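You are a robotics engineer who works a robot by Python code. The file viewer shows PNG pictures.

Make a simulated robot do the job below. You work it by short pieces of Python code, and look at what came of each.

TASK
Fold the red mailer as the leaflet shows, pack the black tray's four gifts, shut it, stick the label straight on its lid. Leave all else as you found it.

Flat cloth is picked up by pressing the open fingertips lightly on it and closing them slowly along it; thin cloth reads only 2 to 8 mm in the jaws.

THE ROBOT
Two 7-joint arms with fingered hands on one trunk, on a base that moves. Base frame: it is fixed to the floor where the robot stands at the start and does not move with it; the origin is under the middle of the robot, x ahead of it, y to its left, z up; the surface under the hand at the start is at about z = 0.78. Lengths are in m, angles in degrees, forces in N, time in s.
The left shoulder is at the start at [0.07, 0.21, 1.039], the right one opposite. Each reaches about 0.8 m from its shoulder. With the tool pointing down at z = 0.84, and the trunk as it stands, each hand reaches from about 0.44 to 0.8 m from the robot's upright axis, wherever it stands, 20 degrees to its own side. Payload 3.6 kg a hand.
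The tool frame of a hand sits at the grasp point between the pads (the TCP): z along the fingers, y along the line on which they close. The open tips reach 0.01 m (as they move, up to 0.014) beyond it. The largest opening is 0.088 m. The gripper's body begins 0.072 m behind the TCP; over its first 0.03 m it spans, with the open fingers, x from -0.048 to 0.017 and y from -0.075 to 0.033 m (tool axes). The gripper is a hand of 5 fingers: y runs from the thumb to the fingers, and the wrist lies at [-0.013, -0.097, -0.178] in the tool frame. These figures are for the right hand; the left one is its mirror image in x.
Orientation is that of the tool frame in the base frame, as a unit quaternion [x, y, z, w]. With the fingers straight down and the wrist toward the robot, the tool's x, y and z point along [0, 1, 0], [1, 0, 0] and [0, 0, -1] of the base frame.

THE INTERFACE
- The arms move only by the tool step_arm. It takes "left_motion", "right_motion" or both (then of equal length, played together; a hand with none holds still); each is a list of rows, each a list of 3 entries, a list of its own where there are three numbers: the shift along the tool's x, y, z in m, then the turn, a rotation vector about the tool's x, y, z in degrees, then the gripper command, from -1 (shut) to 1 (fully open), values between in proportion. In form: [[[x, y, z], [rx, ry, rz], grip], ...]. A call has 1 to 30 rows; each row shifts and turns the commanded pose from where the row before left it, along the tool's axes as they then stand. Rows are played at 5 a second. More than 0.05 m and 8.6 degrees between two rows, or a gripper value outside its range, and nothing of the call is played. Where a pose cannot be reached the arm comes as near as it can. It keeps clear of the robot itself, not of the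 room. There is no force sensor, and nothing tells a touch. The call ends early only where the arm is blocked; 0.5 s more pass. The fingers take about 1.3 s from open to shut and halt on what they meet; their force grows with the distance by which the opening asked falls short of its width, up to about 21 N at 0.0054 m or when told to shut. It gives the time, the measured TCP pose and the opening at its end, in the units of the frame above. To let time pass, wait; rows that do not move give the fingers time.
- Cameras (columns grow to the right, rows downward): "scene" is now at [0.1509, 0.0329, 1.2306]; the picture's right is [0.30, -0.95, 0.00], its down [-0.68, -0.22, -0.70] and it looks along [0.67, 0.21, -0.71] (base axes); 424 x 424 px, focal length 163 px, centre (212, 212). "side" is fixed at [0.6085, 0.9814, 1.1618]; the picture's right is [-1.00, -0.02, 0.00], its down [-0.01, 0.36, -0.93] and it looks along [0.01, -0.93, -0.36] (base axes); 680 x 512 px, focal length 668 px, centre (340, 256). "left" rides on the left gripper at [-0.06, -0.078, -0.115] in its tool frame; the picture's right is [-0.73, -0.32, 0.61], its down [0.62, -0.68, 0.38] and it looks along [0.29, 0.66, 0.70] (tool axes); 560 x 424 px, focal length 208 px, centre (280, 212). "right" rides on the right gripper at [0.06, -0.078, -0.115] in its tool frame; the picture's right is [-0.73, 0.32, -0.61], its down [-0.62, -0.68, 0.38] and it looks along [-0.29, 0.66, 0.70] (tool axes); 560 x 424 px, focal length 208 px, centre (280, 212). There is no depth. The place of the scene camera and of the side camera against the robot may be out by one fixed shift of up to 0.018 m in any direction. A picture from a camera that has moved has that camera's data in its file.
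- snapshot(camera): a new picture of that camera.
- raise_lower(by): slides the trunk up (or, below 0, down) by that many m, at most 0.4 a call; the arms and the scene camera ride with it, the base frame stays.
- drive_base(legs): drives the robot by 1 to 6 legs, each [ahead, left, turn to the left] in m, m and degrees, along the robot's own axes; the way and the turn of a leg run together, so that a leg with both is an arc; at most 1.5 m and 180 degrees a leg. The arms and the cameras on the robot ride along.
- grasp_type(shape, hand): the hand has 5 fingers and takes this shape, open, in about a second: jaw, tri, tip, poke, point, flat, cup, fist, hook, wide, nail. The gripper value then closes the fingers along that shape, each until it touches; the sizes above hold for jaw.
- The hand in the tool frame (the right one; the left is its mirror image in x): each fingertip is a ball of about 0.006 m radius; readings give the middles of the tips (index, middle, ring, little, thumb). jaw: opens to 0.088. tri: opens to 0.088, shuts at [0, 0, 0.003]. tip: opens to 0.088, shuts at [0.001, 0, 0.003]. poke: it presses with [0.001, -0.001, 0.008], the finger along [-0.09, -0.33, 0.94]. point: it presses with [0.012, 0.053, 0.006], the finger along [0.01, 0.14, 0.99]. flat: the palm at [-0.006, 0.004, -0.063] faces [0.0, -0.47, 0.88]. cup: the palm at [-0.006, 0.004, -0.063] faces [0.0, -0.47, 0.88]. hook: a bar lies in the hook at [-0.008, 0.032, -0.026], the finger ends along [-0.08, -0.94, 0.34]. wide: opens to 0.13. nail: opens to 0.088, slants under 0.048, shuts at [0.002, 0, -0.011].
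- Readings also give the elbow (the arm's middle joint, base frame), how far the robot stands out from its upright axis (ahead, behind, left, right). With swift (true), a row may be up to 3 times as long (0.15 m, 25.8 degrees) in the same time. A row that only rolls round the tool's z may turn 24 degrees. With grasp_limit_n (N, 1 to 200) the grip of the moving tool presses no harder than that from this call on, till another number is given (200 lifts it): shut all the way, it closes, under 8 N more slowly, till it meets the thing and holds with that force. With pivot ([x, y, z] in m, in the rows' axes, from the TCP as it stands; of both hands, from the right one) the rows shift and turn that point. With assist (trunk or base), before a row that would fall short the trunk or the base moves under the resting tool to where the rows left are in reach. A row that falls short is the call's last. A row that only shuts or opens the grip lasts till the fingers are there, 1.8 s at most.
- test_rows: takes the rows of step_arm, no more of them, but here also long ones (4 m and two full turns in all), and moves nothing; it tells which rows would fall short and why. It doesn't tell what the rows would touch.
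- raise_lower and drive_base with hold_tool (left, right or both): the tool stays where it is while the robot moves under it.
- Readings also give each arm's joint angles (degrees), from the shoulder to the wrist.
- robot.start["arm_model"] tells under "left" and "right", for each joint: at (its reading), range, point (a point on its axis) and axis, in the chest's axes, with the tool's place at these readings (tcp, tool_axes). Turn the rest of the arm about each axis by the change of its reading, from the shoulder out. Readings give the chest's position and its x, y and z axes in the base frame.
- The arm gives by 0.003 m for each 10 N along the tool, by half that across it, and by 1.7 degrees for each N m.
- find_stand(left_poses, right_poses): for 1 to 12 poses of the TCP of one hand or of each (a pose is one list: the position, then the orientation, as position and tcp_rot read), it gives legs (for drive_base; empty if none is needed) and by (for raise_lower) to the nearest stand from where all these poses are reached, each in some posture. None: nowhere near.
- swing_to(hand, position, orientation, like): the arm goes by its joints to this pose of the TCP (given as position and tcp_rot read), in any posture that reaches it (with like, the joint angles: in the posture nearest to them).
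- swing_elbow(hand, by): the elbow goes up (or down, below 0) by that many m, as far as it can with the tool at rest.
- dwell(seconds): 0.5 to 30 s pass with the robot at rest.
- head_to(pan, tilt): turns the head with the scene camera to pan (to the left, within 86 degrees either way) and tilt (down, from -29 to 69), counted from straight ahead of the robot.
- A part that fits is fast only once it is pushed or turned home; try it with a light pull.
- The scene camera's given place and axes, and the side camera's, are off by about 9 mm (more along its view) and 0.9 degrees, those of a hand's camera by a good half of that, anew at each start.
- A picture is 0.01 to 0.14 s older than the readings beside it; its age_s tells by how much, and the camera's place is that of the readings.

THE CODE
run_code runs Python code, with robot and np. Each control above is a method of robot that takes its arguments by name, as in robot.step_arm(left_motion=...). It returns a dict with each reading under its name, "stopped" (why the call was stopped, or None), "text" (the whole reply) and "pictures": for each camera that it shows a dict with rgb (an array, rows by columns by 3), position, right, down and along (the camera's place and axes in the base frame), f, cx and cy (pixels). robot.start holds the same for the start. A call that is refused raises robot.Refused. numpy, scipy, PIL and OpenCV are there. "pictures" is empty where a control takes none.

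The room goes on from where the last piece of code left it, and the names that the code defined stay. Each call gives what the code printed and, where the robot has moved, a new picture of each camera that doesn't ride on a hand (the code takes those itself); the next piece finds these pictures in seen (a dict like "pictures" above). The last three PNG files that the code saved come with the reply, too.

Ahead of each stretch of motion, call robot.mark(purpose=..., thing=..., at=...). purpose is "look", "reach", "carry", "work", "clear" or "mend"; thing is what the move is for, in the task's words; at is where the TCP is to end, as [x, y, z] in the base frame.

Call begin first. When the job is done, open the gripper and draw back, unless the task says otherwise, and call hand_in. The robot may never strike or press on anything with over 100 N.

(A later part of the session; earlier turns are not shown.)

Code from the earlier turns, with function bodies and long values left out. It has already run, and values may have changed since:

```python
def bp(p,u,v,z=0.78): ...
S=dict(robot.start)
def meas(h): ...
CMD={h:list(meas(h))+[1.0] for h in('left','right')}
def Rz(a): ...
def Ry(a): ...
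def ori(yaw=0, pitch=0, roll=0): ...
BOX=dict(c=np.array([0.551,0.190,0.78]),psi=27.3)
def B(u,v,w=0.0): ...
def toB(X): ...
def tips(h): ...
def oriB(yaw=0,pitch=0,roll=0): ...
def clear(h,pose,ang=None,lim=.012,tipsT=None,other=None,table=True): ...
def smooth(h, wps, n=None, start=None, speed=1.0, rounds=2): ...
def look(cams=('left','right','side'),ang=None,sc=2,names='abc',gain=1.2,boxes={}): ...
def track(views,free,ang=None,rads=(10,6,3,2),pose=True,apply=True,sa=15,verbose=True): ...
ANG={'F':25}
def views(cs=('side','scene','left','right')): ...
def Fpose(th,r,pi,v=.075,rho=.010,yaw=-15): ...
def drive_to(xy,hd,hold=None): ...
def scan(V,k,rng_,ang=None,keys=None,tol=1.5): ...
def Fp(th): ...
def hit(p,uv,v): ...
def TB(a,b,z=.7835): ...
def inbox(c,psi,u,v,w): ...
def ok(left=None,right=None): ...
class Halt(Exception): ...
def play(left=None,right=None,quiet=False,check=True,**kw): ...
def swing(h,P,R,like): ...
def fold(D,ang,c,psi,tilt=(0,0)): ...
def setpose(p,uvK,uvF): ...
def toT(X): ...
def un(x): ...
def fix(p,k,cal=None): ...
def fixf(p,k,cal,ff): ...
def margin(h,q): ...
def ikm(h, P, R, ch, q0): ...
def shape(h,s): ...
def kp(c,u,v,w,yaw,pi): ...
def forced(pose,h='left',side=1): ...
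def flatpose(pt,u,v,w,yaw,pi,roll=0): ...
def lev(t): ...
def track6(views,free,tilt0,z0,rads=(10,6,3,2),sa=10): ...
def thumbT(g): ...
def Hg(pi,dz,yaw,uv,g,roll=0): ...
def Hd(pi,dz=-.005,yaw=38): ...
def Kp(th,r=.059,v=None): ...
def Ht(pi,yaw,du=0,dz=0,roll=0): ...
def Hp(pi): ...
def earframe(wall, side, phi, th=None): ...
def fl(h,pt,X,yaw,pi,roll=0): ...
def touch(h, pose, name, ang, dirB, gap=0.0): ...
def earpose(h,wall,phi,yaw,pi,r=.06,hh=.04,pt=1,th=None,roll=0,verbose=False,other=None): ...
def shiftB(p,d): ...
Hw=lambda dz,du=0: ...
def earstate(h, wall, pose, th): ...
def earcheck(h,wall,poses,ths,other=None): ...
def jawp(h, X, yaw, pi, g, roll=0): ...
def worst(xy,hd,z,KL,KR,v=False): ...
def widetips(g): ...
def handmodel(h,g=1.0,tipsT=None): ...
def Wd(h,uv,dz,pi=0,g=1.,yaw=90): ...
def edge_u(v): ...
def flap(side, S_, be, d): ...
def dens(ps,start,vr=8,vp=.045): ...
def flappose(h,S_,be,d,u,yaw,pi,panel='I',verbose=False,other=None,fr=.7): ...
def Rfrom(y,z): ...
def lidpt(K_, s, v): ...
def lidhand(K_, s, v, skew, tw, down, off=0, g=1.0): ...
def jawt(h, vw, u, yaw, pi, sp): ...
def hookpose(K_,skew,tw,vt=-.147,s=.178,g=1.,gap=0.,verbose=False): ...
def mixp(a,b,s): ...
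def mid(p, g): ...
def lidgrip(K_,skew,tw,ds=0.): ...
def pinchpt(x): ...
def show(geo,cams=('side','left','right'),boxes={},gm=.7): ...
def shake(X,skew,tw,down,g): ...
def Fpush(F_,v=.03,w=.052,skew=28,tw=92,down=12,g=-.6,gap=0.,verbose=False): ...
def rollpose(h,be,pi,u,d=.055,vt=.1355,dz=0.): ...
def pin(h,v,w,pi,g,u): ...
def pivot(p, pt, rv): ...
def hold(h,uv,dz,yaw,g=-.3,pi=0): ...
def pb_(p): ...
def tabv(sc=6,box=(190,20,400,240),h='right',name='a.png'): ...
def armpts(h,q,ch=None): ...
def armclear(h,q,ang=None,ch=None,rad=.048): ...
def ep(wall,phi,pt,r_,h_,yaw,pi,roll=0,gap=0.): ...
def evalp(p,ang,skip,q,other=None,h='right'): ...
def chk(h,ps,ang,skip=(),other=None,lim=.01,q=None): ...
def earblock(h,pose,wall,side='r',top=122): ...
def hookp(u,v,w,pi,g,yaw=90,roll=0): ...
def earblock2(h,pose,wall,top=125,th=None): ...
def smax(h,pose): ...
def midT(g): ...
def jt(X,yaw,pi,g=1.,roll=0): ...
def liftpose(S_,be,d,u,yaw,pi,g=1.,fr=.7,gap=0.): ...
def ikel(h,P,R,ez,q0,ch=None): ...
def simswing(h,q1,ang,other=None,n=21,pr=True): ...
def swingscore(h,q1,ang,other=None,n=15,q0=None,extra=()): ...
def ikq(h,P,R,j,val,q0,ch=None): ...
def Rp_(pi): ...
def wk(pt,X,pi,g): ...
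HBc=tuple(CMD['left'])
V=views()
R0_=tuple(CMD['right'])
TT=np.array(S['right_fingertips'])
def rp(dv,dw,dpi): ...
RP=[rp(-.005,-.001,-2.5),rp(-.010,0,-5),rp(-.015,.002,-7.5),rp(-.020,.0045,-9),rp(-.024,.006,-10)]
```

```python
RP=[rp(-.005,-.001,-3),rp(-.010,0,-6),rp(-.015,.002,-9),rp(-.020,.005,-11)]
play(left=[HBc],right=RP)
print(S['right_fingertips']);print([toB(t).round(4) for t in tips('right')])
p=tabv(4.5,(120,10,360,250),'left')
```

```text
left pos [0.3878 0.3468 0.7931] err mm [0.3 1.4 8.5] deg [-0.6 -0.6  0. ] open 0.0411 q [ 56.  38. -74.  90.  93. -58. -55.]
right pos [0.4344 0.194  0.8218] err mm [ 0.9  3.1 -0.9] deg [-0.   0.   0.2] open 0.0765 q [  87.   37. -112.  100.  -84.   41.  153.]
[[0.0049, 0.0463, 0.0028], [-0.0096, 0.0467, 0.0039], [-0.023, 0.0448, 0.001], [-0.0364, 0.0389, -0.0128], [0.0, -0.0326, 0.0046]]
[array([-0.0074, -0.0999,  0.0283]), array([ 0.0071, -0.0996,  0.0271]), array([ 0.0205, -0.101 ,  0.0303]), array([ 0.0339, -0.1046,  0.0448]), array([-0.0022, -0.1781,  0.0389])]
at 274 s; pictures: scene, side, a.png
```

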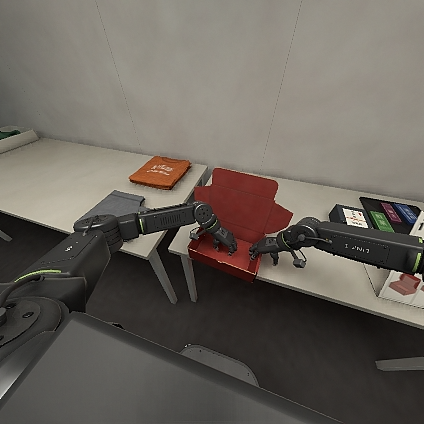

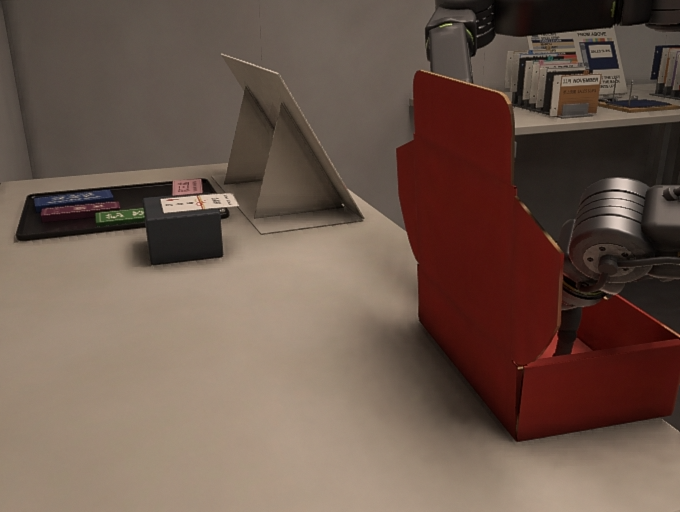

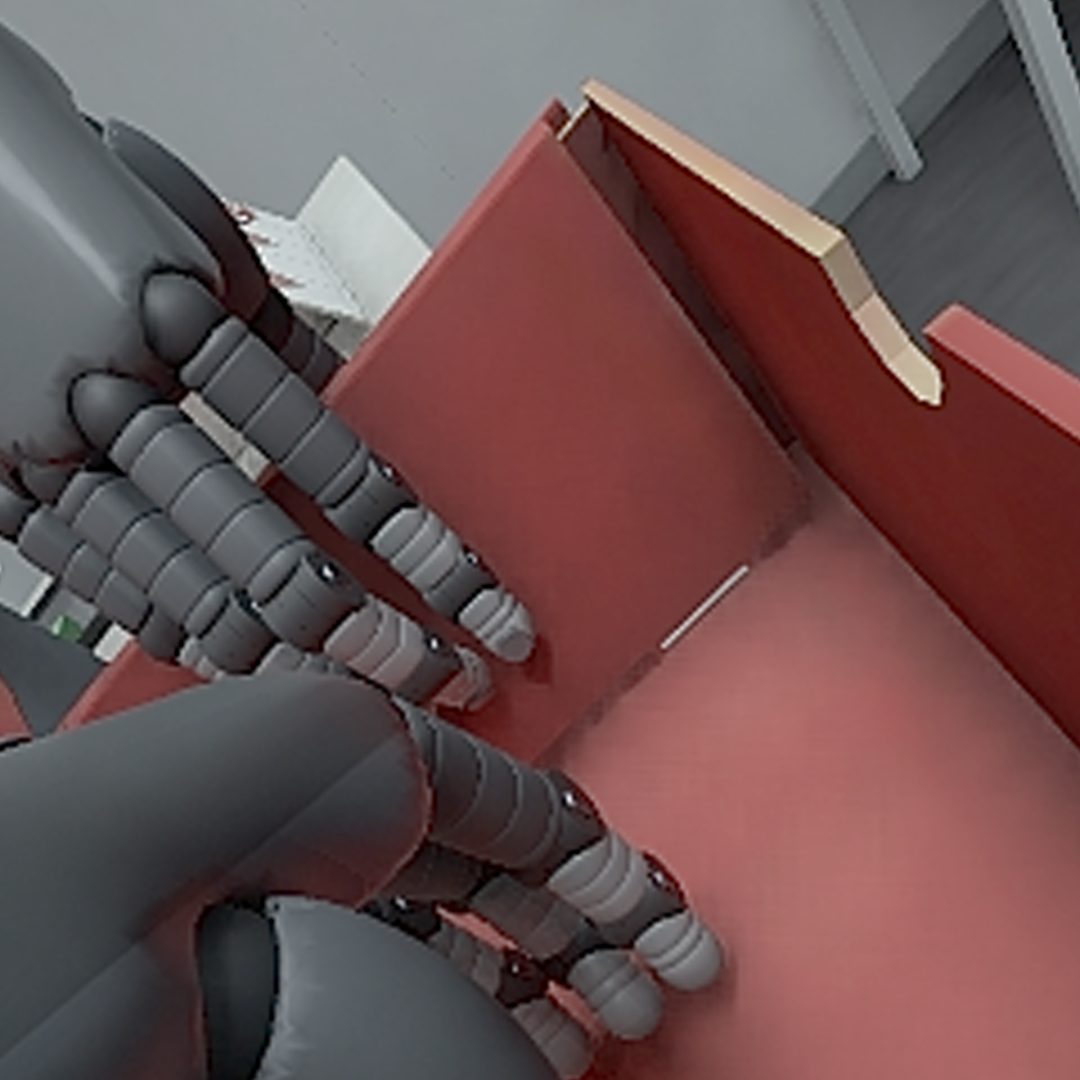

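```python
RP=[rp(-.021,.008,-11.5),rp(-.023,.011,-12),rp(-.026,.0125,-12)]
play(left=[HBc],right=RP)
print(S['right_fingertips']);print([toB(t).round(4) for t in tips('right')])
p=tabv(4.5,(120,10,360,250),'left')
```

```text
left pos [0.3893 0.3449 0.7933] err mm [ 1.8 -0.5  8.7] deg [-0.9 -0.6  0.1] open 0.0425 q [ 56.  38. -74.  90.  93. -58. -55.]
right pos [0.435  0.1869 0.8304] err mm [-0.   1.7 -0.5] deg [0.  0.2 0.1] open 0.0776 q [  88.   38. -112.  101.  -83.   42.  153.]
[[0.0061, 0.0473, 0.0034], [-0.0096, 0.0467, 0.0039], [-0.0228, 0.0469, -0.0008], [-0.0364, 0.0389, -0.0128], [-0.0003, -0.0344, 0.0028]]
[array([-0.0098, -0.1062,  0.0354]), array([ 0.0059, -0.1068,  0.035 ]), array([ 0.0191, -0.1058,  0.0395]), array([ 0.0328, -0.1116,  0.0527]), array([-0.0032, -0.1865,  0.0501])]
at 278 s; pictures: scene, side, a.png
```

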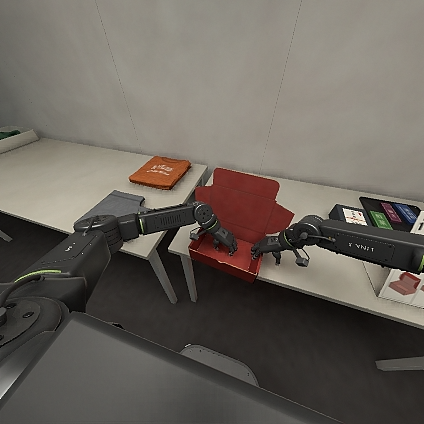

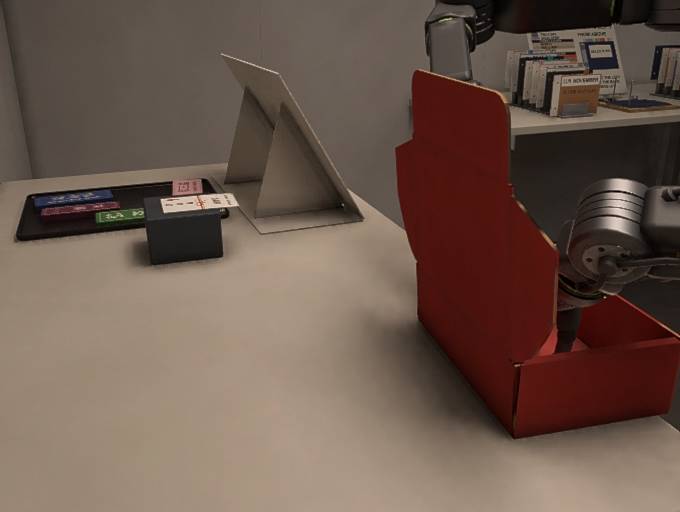

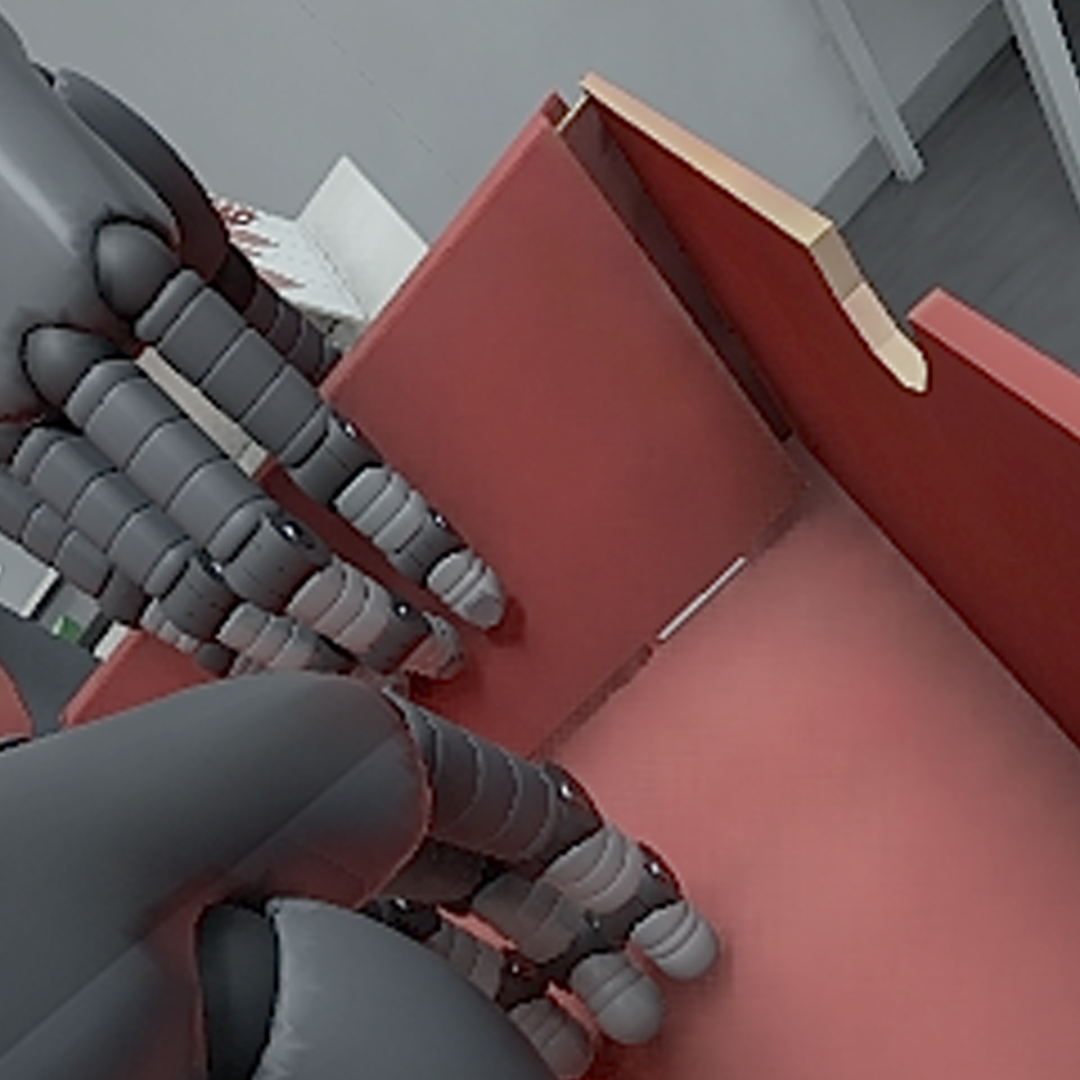

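```python
ANG.update(Sr=87,Rr=92,Ir=80)
V=views();track(V,['K','lid','F'],rads=(6,4,3,2))
for uv in [(266.7,151.6),(285.3,134.4)]: print(toB(bp(p,*uv,.7835)).round(4))
print([toB(t).round(4) for t in tips('right')],[toB(t).round(4) for t in tips('left')])
for v_,w_,pi in((-.1185,.024,0),(-.1185,.024,4),(-.121,.026,4),(-.121,.026,8)):
    for g in (.9,-.45):
        pp=(B(0,v_,w_),oriB(90,pi),g);print(v_,pi,g,clear('right',pp,dict(ANG,Sr=88,Rr=92,Ir=78),lim=.012,other=HBc),ikm('right',pp[0],pp[1],None,np.array(S['right_joint angles']))[0].round())
look(('left','right','side'),ANG,boxes={'left':(120,10,360,250),'right':(140,100,420,350)})
```

```text
fit [0.3983 0.331 ] 14.5 {'K': (87.3, 0), 'lid': (-3.5, 0), 'F': (86.1, 52)} [68, 79, 21, 31] res 0.37
[-0.027  -0.1046  0.    ]
[-0.053  -0.1039  0.    ]
[array([-0.0072, -0.1027,  0.0354]), array([ 0.0085, -0.1032,  0.035 ]), array([ 0.0217, -0.1021,  0.0395]), array([ 0.0354, -0.1078,  0.0527]), array([ 1.00e-04, -1.83e-01,  5.01e-02])] [array([-0.0084, -0.0147,  0.0077]), array([ 0.005 , -0.0094,  0.0074]), array([ 0.0184, -0.0102,  0.0099]), array([ 0.032 , -0.0116,  0.0191]), array([-0.0056,  0.0412,  0.0082])]
-0.1185 0 0.9 ['Sr~th 6', 'Rr~th 6', 'OTHER m~m 18'] [  80.   37. -108.   97.  -80.   34.  145.]
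-0.1185 0 -0.45 ['eFr~tht 5', 'eKr~tht 5', 'Sr~th 1', 'Rr~th 2', 'Ir~it -1', 'OTHER m~m 35'] [  80.   37. -108.   97.  -80.   34.  145.]
-0.1185 4 0.9 ['Sr~th 9', 'Rr~th 9', 'OTHER m~m 20'] [  77.   39. -106.   97.  -77.   32.  140.]
-0.1185 4 -0.45 ['eFr~tht 5', 'eKr~tht 5', 'Sr~tht 2', 'Rr~th 6', 'Ir~it -0', 'OTHER m~m 38'] [  77.   39. -106.   97.  -77.   32.  140.]
-0.121 4 0.9 ['Sr~th 12', 'Ir~l 12', 'OTHER m~m 23'] [  77.   40. -105.   97.  -76.   32.  140.]
-0.121 4 -0.45 ['eFr~tht 7', 'eKr~tht 7', 'Sr~tht 4', 'Rr~th 8', 'Ir~it -2'] [  77.   40. -105.   97.  -76.   32.  140.]
-0.121 8 0.9 ['Rr~l 10', 'Ir~l 10', 'OTHER mt~m 26'] [  73.   41. -102.   97.  -73.   31.  133.]
-0.121 8 -0.45 ['eFr~tht 7', 'eKr~tht 7', 'Sr~tht 4', 'Rr~l 6', 'Ir~it -2'] [  73.   41. -102.   97.  -73.   31.  133.]
at 283 s; pictures: a.png, b.png, c.png
```

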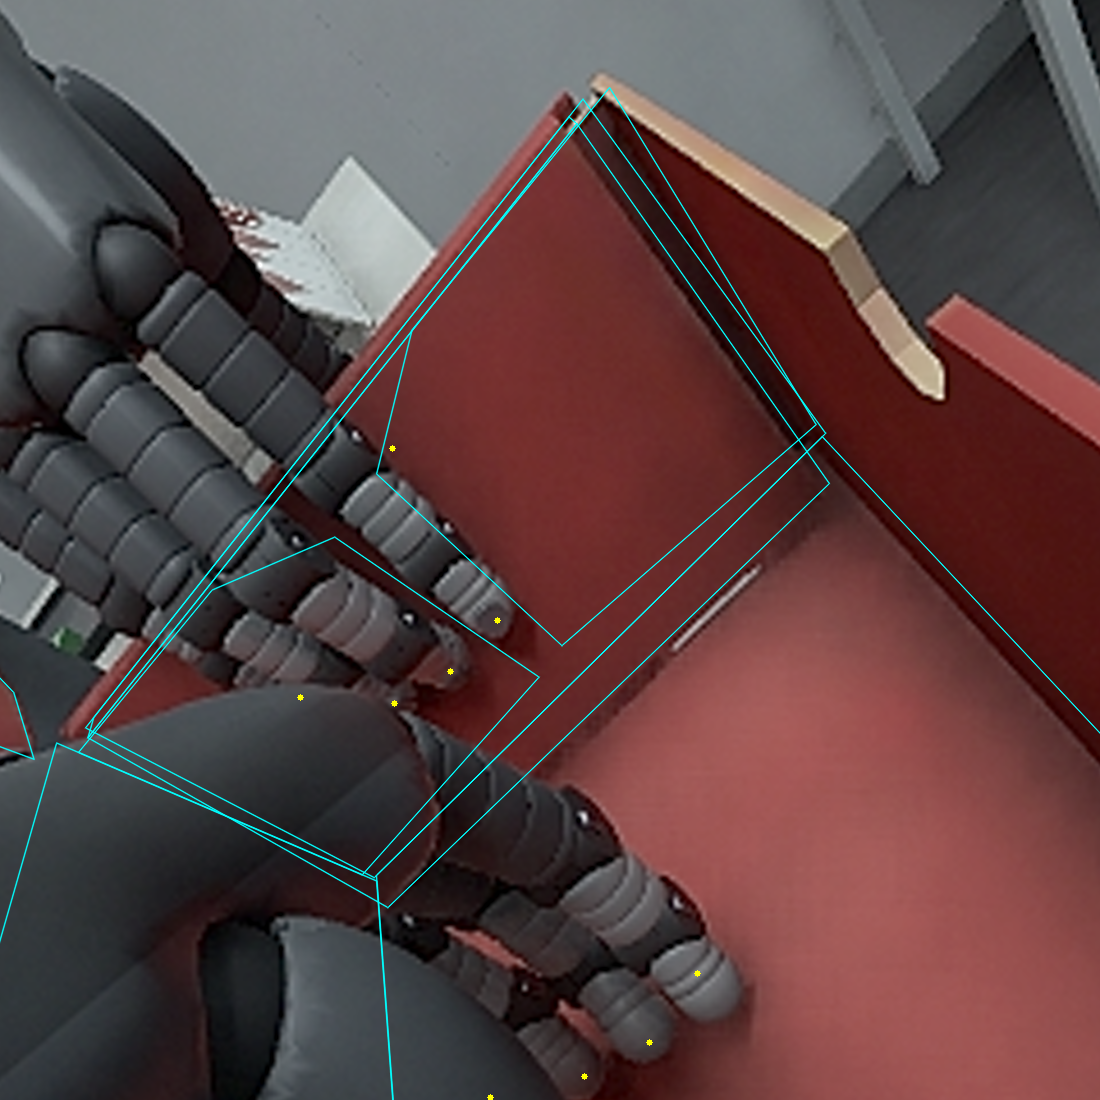

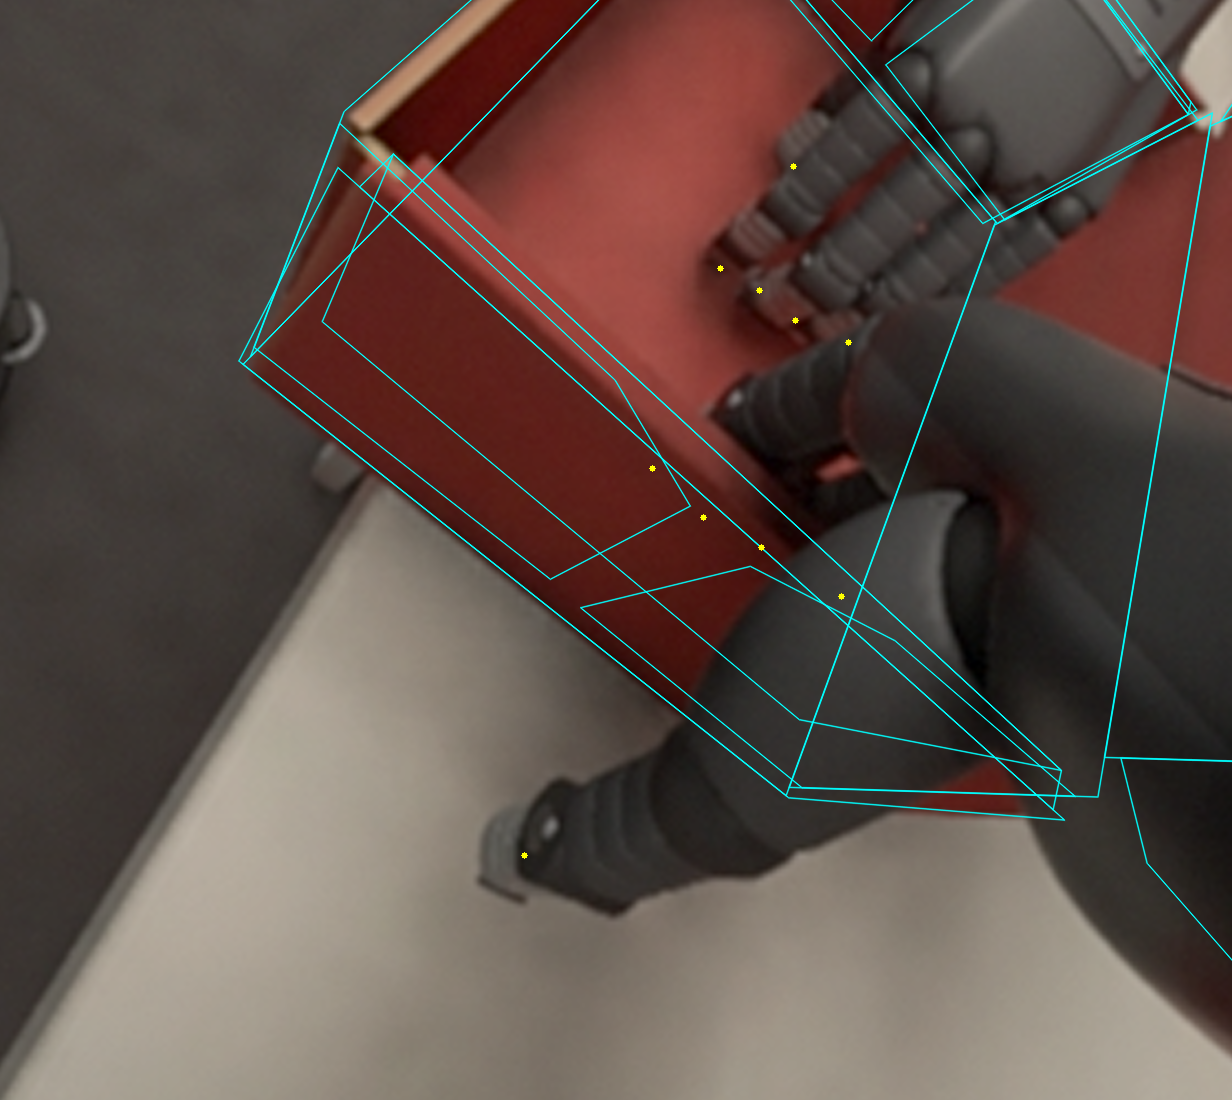

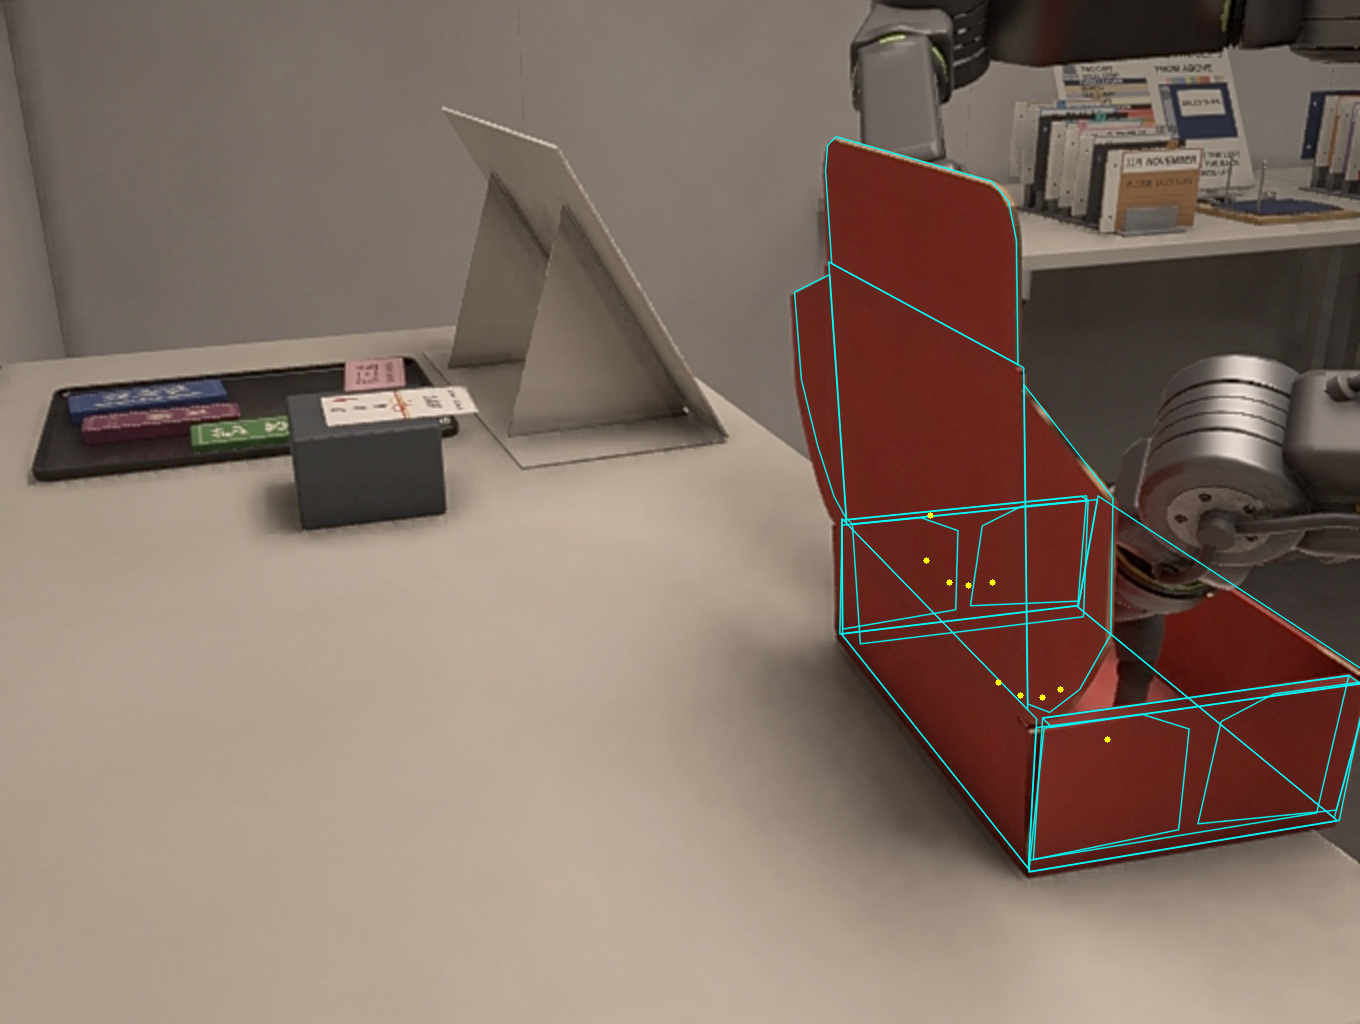

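```python
PN=(B(.001,-.1195,.025),oriB(90,6),.9)
RP=smooth('right',[PN],n=4);RP=[(a,b,.9) for a,b,_ in RP]
chk('right',RP,dict(ANG,Sr=87,Rr=92,Ir=78),other=HBc,lim=.004)
robot.mark(purpose='mend',thing='right inner wall (regrip it with a centred pinch)',at=PN[0].round(3).tolist())
play(left=[HBc],right=RP+[(PN[0],PN[1],-1.)])
print(S['right_fingertips']);print([toB(t).round(4) for t in tips('right')])
p=tabv(4.5,(120,10,360,250),'left')
```

```text
r 1 [ 0.    -0.135  0.036] [  90.   37. -119.   99.  -72.   30.  143.] 0.0 ['OTHER m~m 36']
  r 2 [ 0.001 -0.127  0.031] [  86.   38. -116.   98.  -70.   28.  138.] 0.0 ['OTHER m~m 29']
  r 3 [ 0.001 -0.119  0.025] [  81.   39. -112.   97.  -67.   27.  133.] 0.0 ['OTHER m~m 23']
left pos [0.3895 0.3444 0.7936] err mm [ 2. -1.  9.] deg [-0.6 -0.6  0.3] open 0.0422 q [ 56.  38. -74.  90.  93. -58. -55.]
right pos [0.4293 0.2138 0.8081] err mm [ 0.1 -1.7 -0.4] deg [-0.1  0.   0.3] open 0.0529 q [  76.   40. -104.   97.  -74.   32.  136.]
[[0.0051, 0.0444, 0.0041], [-0.0091, 0.0445, 0.0039], [-0.0228, 0.0437, 0.0003], [-0.0363, 0.0402, -0.0118], [-0.0006, -0.0117, 0.002]]
[array([-0.0047, -0.0766,  0.0251]), array([ 0.0095, -0.0765,  0.0253]), array([ 0.0232, -0.0776,  0.0288]), array([ 0.0367, -0.0822,  0.0404]), array([ 0.0013, -0.1326,  0.0214])]
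at 290 s; pictures: scene, side, a.png
```

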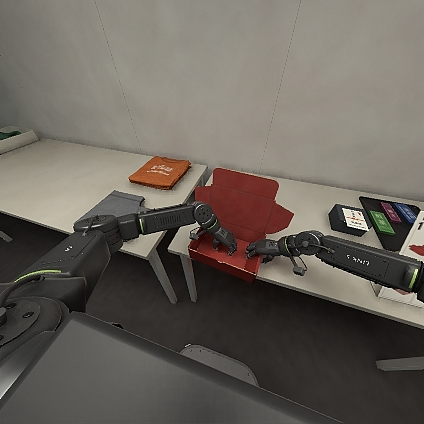

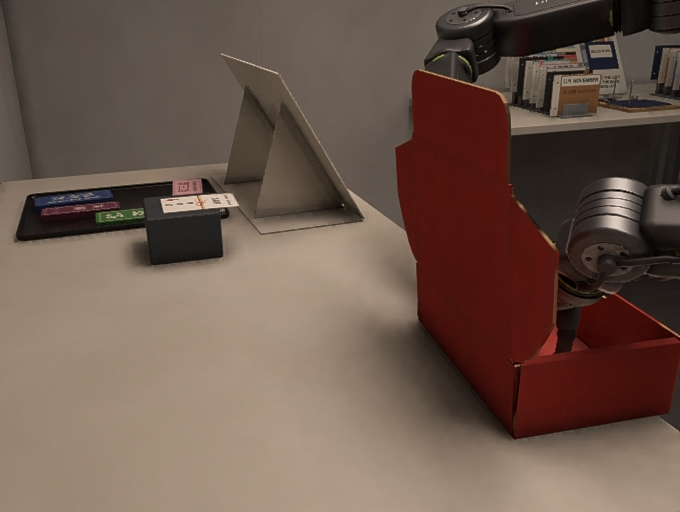

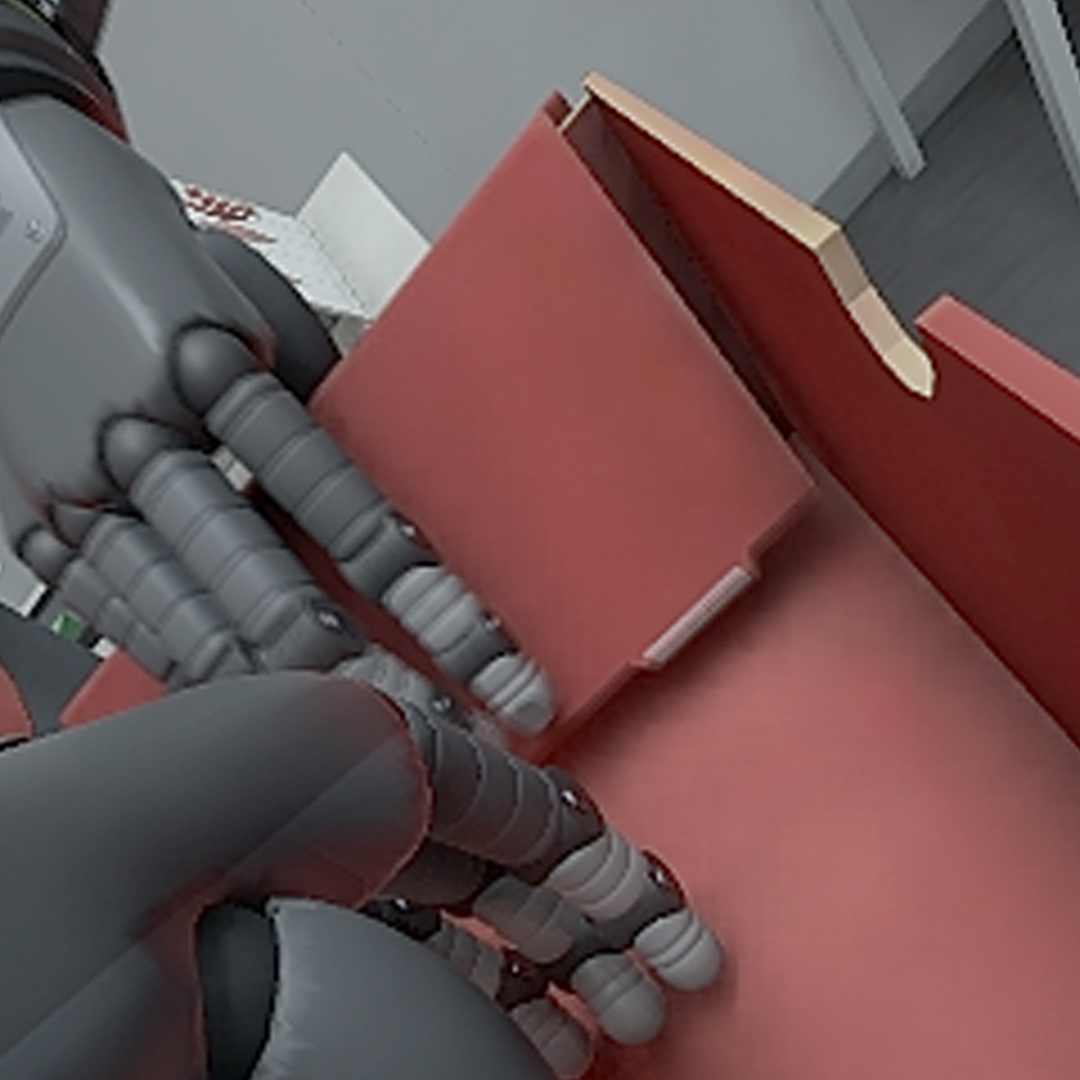

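```python
TT=np.array([[.005,.0465,.0035],[-.009,.0467,.0039],[-.023,.0455,0],[-.0364,.040,-.012],[0,-.005,.002]])
def footp(v,w,pi,ro=0,yaw=90,u=-.008):
    R=Rz(BOX['psi'])@Ry(-ro)@ori(yaw,pi);return (B(u,v,w)-R@TT[0],R,-1.)
q0=np.array(S['right_joint angles'],float)
for w_ in(.013,.018,.023):
  for pi in(-10,-16,-22):
    for ro,yaw in((0,90),(10,90),(8,84)):
        pp=footp(-.111,w_,pi,ro,yaw);T_=np.array([toB(pp[0]+pp[1]@t) for t in TT])
        print(w_,pi,ro,yaw,[x for x in clear('right',pp,dict(ANG,Sr=87,Rr=90,Ir=93),lim=.012,other=HBc,tipsT=TT) if x[:2] in('Rr','Sr','OT','F~','li')],T_[:4,1].round(3),T_[:4,2].round(3),T_[4].round(3),ikm('right',pp[0],pp[1],None,q0)[0].round())
```

```text
0.013 -10 0 90 ['Sr~l -2', 'Rr~l -8'] [-0.111 -0.111 -0.111 -0.115] [0.013 0.013 0.017 0.029] [-0.003 -0.161  0.023] [  92.   34. -123.   99.  -79.   34.  151.]
0.013 -10 10 90 ['Sr~l 0', 'Rr~l -7'] [-0.111 -0.111 -0.111 -0.115] [0.013 0.015 0.021 0.036] [-0.005 -0.161  0.024] [  54.   42.  -74.  108. -117.   61.  156.]
0.013 -10 8 84 ['Sr~l -4', 'Rr~l -6'] [-0.111 -0.112 -0.114 -0.119] [0.013 0.015 0.02  0.035] [-0.01  -0.162  0.023] [  48.   41.  -67.  109. -120.   64.  161.]
0.013 -16 0 90 ['Sr~l 5', 'Rr~l -5'] [-0.111 -0.111 -0.111 -0.113] [0.013 0.013 0.017 0.03 ] [-0.003 -0.16   0.029] [  94.   31. -124.   99.  -82.   39.  157.]
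0.013 -16 10 90 ['Sr~l 6', 'Rr~l -2'] [-0.111 -0.111 -0.111 -0.113] [0.013 0.015 0.021 0.037] [-0.006 -0.16   0.029] [  60.   39.  -81.  107. -118.   65.  162.]
0.013 -16 8 84 ['Sr~l 2', 'Rr~l -5'] [-0.111 -0.112 -0.114 -0.117] [0.013 0.015 0.02  0.035] [-0.01  -0.16   0.028] [  55.   39.  -75.  108. -120.   68.  167.]
0.013 -22 0 90 ['Sr~it 9', 'Rr~l 2'] [-0.111 -0.111 -0.111 -0.111] [0.013 0.013 0.017 0.03 ] [-0.003 -0.158  0.034] [  83.   32. -106.   97.  -94.   57.  162.]
0.013 -22 10 90 ['Sr~it 9', 'Rr~l 3'] [-0.111 -0.111 -0.111 -0.111] [0.013 0.015 0.021 0.037] [-0.007 -0.158  0.034] [  67.   36.  -88.  106. -118.   68.  168.]
0.013 -22 8 84 ['Sr~lt 5', 'Rr~l -1'] [-0.111 -0.112 -0.114 -0.116] [0.013 0.014 0.02  0.035] [-0.011 -0.158  0.033] [  63.   36.  -82.  106. -119.   71.  172.]
0.018 -10 0 90 ['Sr~l -0', 'Rr~l -6'] [-0.111 -0.111 -0.111 -0.115] [0.018 0.018 0.022 0.034] [-0.003 -0.161  0.028] [  93.   35. -123.  100.  -78.   34.  151.]
0.018 -10 10 90 ['Sr~l 1', 'Rr~l -7'] [-0.111 -0.111 -0.111 -0.115] [0.018 0.02  0.026 0.041] [-0.005 -0.161  0.029] [  55.   42.  -76.  108. -116.   60.  157.]
0.018 -10 8 84 ['Sr~l -3', 'Rr~l -8'] [-0.111 -0.112 -0.114 -0.119] [0.018 0.02  0.025 0.04 ] [-0.01  -0.162  0.028] [  49.   41.  -67.  109. -120.   65.  161.]
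0.018 -16 0 90 ['Sr~l 6', 'Rr~l -3'] [-0.111 -0.111 -0.111 -0.113] [0.018 0.018 0.022 0.035] [-0.003 -0.16   0.034] [  95.   31. -124.   99.  -81.   39.  157.]
0.018 -16 10 90 ['Sr~l 7', 'Rr~l -2'] [-0.111 -0.111 -0.111 -0.113] [0.018 0.02  0.026 0.042] [-0.006 -0.16   0.034] [  61.   39.  -81.  108. -117.   65.  163.]
0.018 -16 8 84 ['Sr~l 2', 'Rr~l -6'] [-0.111 -0.112 -0.114 -0.117] [0.018 0.02  0.025 0.04 ] [-0.01  -0.16   0.033] [  56.   39.  -75.  108. -120.   68.  167.]
0.018 -22 0 90 ['Sr~it 9', 'Rr~l 3'] [-0.111 -0.111 -0.111 -0.111] [0.018 0.018 0.022 0.035] [-0.003 -0.158  0.039] [  84.   32. -107.   98.  -93.   57.  162.]
0.018 -22 10 90 ['Sr~it 9', 'Rr~l 4'] [-0.111 -0.111 -0.111 -0.111] [0.018 0.02  0.026 0.042] [-0.007 -0.158  0.039] [  69.   36.  -89.  107. -117.   67.  169.]
0.018 -22 8 84 ['Sr~lt 6', 'Rr~l -1'] [-0.111 -0.112 -0.114 -0.116] [0.018 0.019 0.025 0.04 ] [-0.011 -0.158  0.038] [  63.   36.  -82.  107. -119.   72.  172.]
0.023 -10 0 90 ['Sr~l 1', 'Rr~l -8'] [-0.111 -0.111 -0.111 -0.115] [0.023 0.023 0.027 0.039] [-0.003 -0.161  0.033] [  94.   35. -123.  100.  -78.   34.  151.]
0.023 -10 10 90 ['Sr~l 3', 'Rr~l -6'] [-0.111 -0.111 -0.111 -0.115] [0.023 0.025 0.031 0.046] [-0.005 -0.161  0.034] [  59.   43.  -79.  109. -115.   59.  158.]
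0.023 -10 8 84 ['Sr~l -1', 'Rr~l -7'] [-0.111 -0.112 -0.114 -0.119] [0.023 0.025 0.03  0.045] [-0.01  -0.162  0.033] [  50.   41.  -68.  110. -119.   65.  162.]
0.023 -16 0 90 ['Sr~l 7', 'Rr~l -2'] [-0.111 -0.111 -0.111 -0.113] [0.023 0.023 0.027 0.04 ] [-0.003 -0.16   0.039] [  96.   31. -124.  100.  -80.   39.  157.]
0.023 -16 10 90 ['Sr~l 8', 'Rr~l -1'] [-0.111 -0.111 -0.111 -0.113] [0.023 0.025 0.031 0.047] [-0.006 -0.16   0.039] [  63.   40.  -82.  108. -117.   65.  163.]
0.023 -16 8 84 ['Sr~l 4', 'Rr~l -5'] [-0.111 -0.112 -0.114 -0.117] [0.023 0.025 0.03  0.045] [-0.01  -0.16   0.038] [  58.   39.  -76.  109. -119.   68.  168.]
0.023 -22 0 90 ['Sr~it 9', 'Rr~l 3'] [-0.111 -0.111 -0.111 -0.111] [0.023 0.023 0.027 0.04 ] [-0.003 -0.158  0.044] [  85.   32. -107.   98.  -92.   57.  162.]
0.023 -22 10 90 ['Sr~it 9', 'Rr~l 4'] [-0.111 -0.111 -0.111 -0.111] [0.023 0.025 0.031 0.047] [-0.007 -0.158  0.044] [  70.   36.  -90.  107. -116.   67.  169.]
0.023 -22 8 84 ['Sr~lt 6', 'Rr~l -0'] [-0.111 -0.112 -0.114 -0.116] [0.023 0.024 0.03  0.045] [-0.011 -0.158  0.043] [  63.   36.  -81.  107. -119.   73.  172.]
at 290 s; pictures: none, as the robot has not moved
```

```python
HB3=shiftB(HBc,(0,0,-.0015))
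RP=[footp(-.080,.023,0,u=-.006),footp(-.086,.020,-7,u=-.006),footp(-.092,.017,-14,u=-.006),footp(-.097,.015,-20,u=-.006),footp(-.102,.014,-22,u=-.006),footp(-.106,.015,-22,u=-.006),footp(-.110,.017,-22,u=-.006)]
chk('right',RP,None,other=HB3,lim=.004)
robot.mark(purpose='work',thing='right inner wall: push its foot out to the slots',at=RP[-1][0].round(3).tolist())
play(left=[HB3],right=RP)
print(S['right_fingertips']);print([toB(t).round(4) for t in tips('right')])
p=tabv(4.5,(120,10,360,250),'left')
```

```text
left pos [0.3897 0.344  0.7933] err mm [ 2.2 -1.4 10.2] deg [-1.3 -0.9 -0.1] open 0.0488 q [ 55.  38. -74.  90.  93. -58. -55.]
right pos [0.4341 0.187  0.8193] err mm [-1.3  3.2 -1.9] deg [ 0.4  0.  -0.1] open 0.0234 q [  92.   29. -118.   98.  -87.   48.  162.]
[[0.0053, 0.0298, 0.0027], [-0.0105, 0.0313, 0.0028], [-0.0228, 0.0301, 0.0001], [-0.0354, 0.0345, -0.0108], [0.0011, 0.0096, -0.0035]]
[array([-0.0067, -0.1216,  0.0223]), array([ 0.0092, -0.1203,  0.0217]), array([ 0.0214, -0.1204,  0.0246]), array([ 0.0341, -0.1124,  0.0332]), array([-0.0025, -0.1381,  0.0355])]
at 292 s; pictures: scene, side, a.png
```

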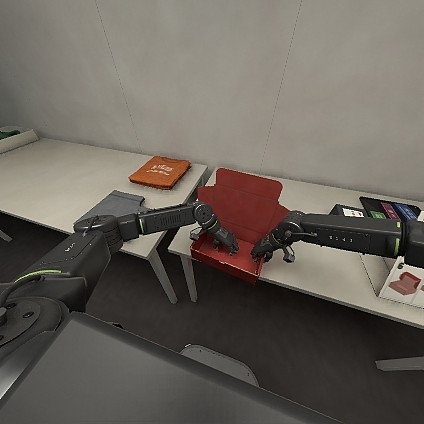

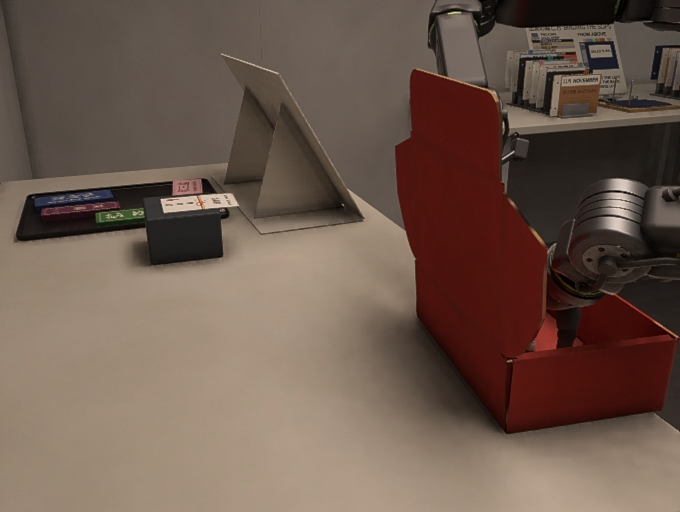

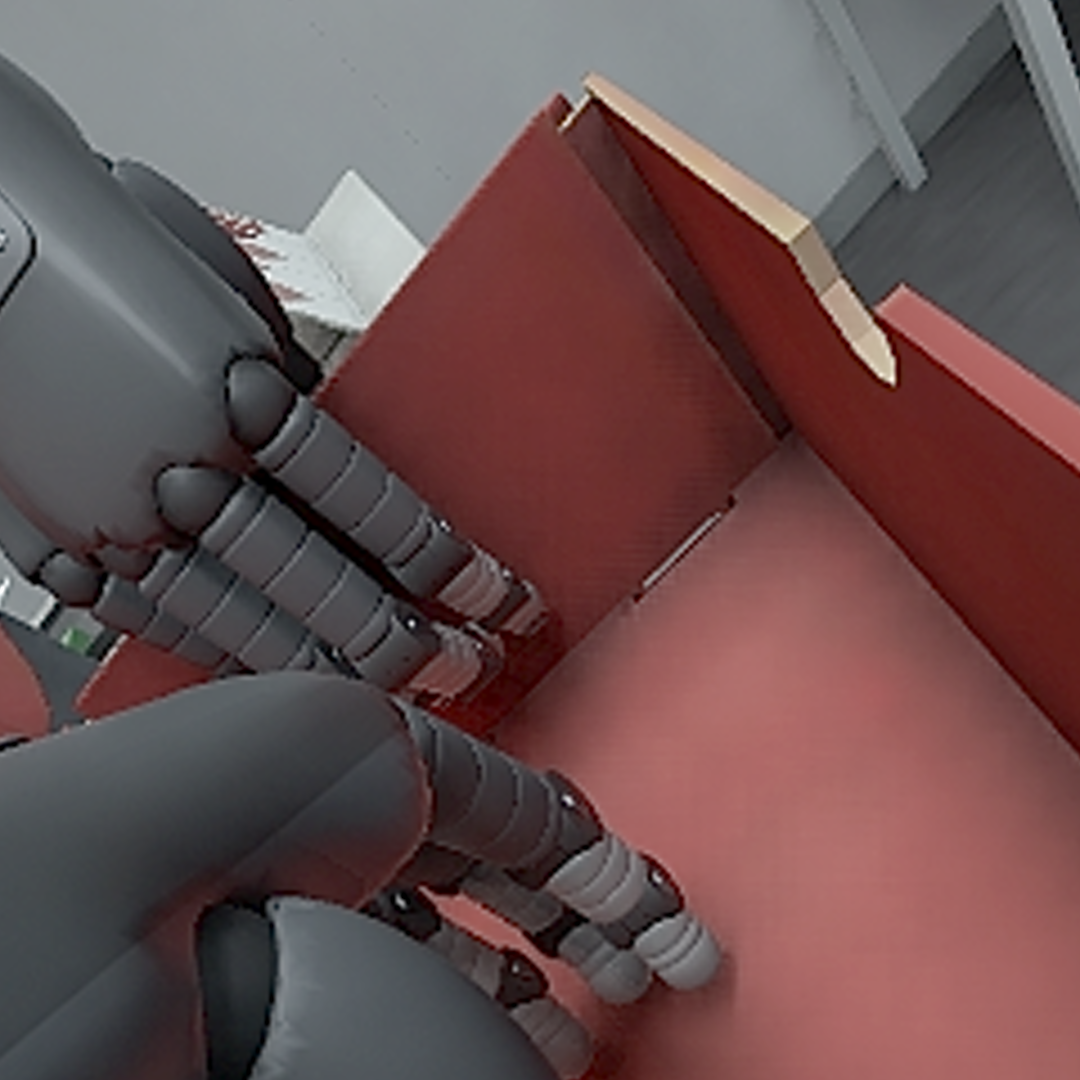

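```python
R1=tuple(CMD['right'])
robot.mark(purpose='work',thing='right inner wall: press its tabs down into the slots',at=shiftB(R1,(0,.002,-.010))[0].round(3).tolist())
RP=[shiftB(R1,(0,.0007*k,-.0034*k)) for k in(1,2,3)]
play(left=[HBc],right=RP)
print(S['right_fingertips'])
ANG.update(Sr=90,Rr=90,Ir=90,eFr=90,eKr=90)
V=views();track(V,['K','lid','F'],rads=(10,6,4,3,2))
print([toB(t).round(4) for t in tips('right')])
p=tabv(4.5,(120,10,360,250),'left')
```

```text
left pos [0.3874 0.3468 0.793 ] err mm [-0.1  1.4  8.4] deg [-0.7 -0.5  0.1] open 0.0411 q [ 56.  38. -74.  90.  93. -58. -55.]
right pos [0.434  0.1898 0.8148] err mm [-0.8  4.   3.8] deg [ 1.  -0.  -0.1] open 0.014 q [  91.   29. -118.   97.  -88.   48.  162.]
[[0.0047, 0.0273, 0.0031], [-0.0097, 0.0266, 0.0018], [-0.0232, 0.0267, -0.0003], [-0.0354, 0.0345, -0.0108], [0.0003, 0.0081, -0.0002]]
fit [0.3935 0.321 ] 14.0 {'K': (79.2, 0), 'lid': (6.0, 0), 'F': (92.1, 39)} [79, 66, 17, 25] res 0.38
[array([ 0.0028, -0.1128,  0.0186]), array([ 0.0172, -0.1128,  0.0201]), array([ 0.0306, -0.1119,  0.0221]), array([ 0.0427, -0.1007,  0.0291]), array([ 0.0073, -0.1295,  0.0286])]
at 293 s; pictures: scene, side, a.png
```

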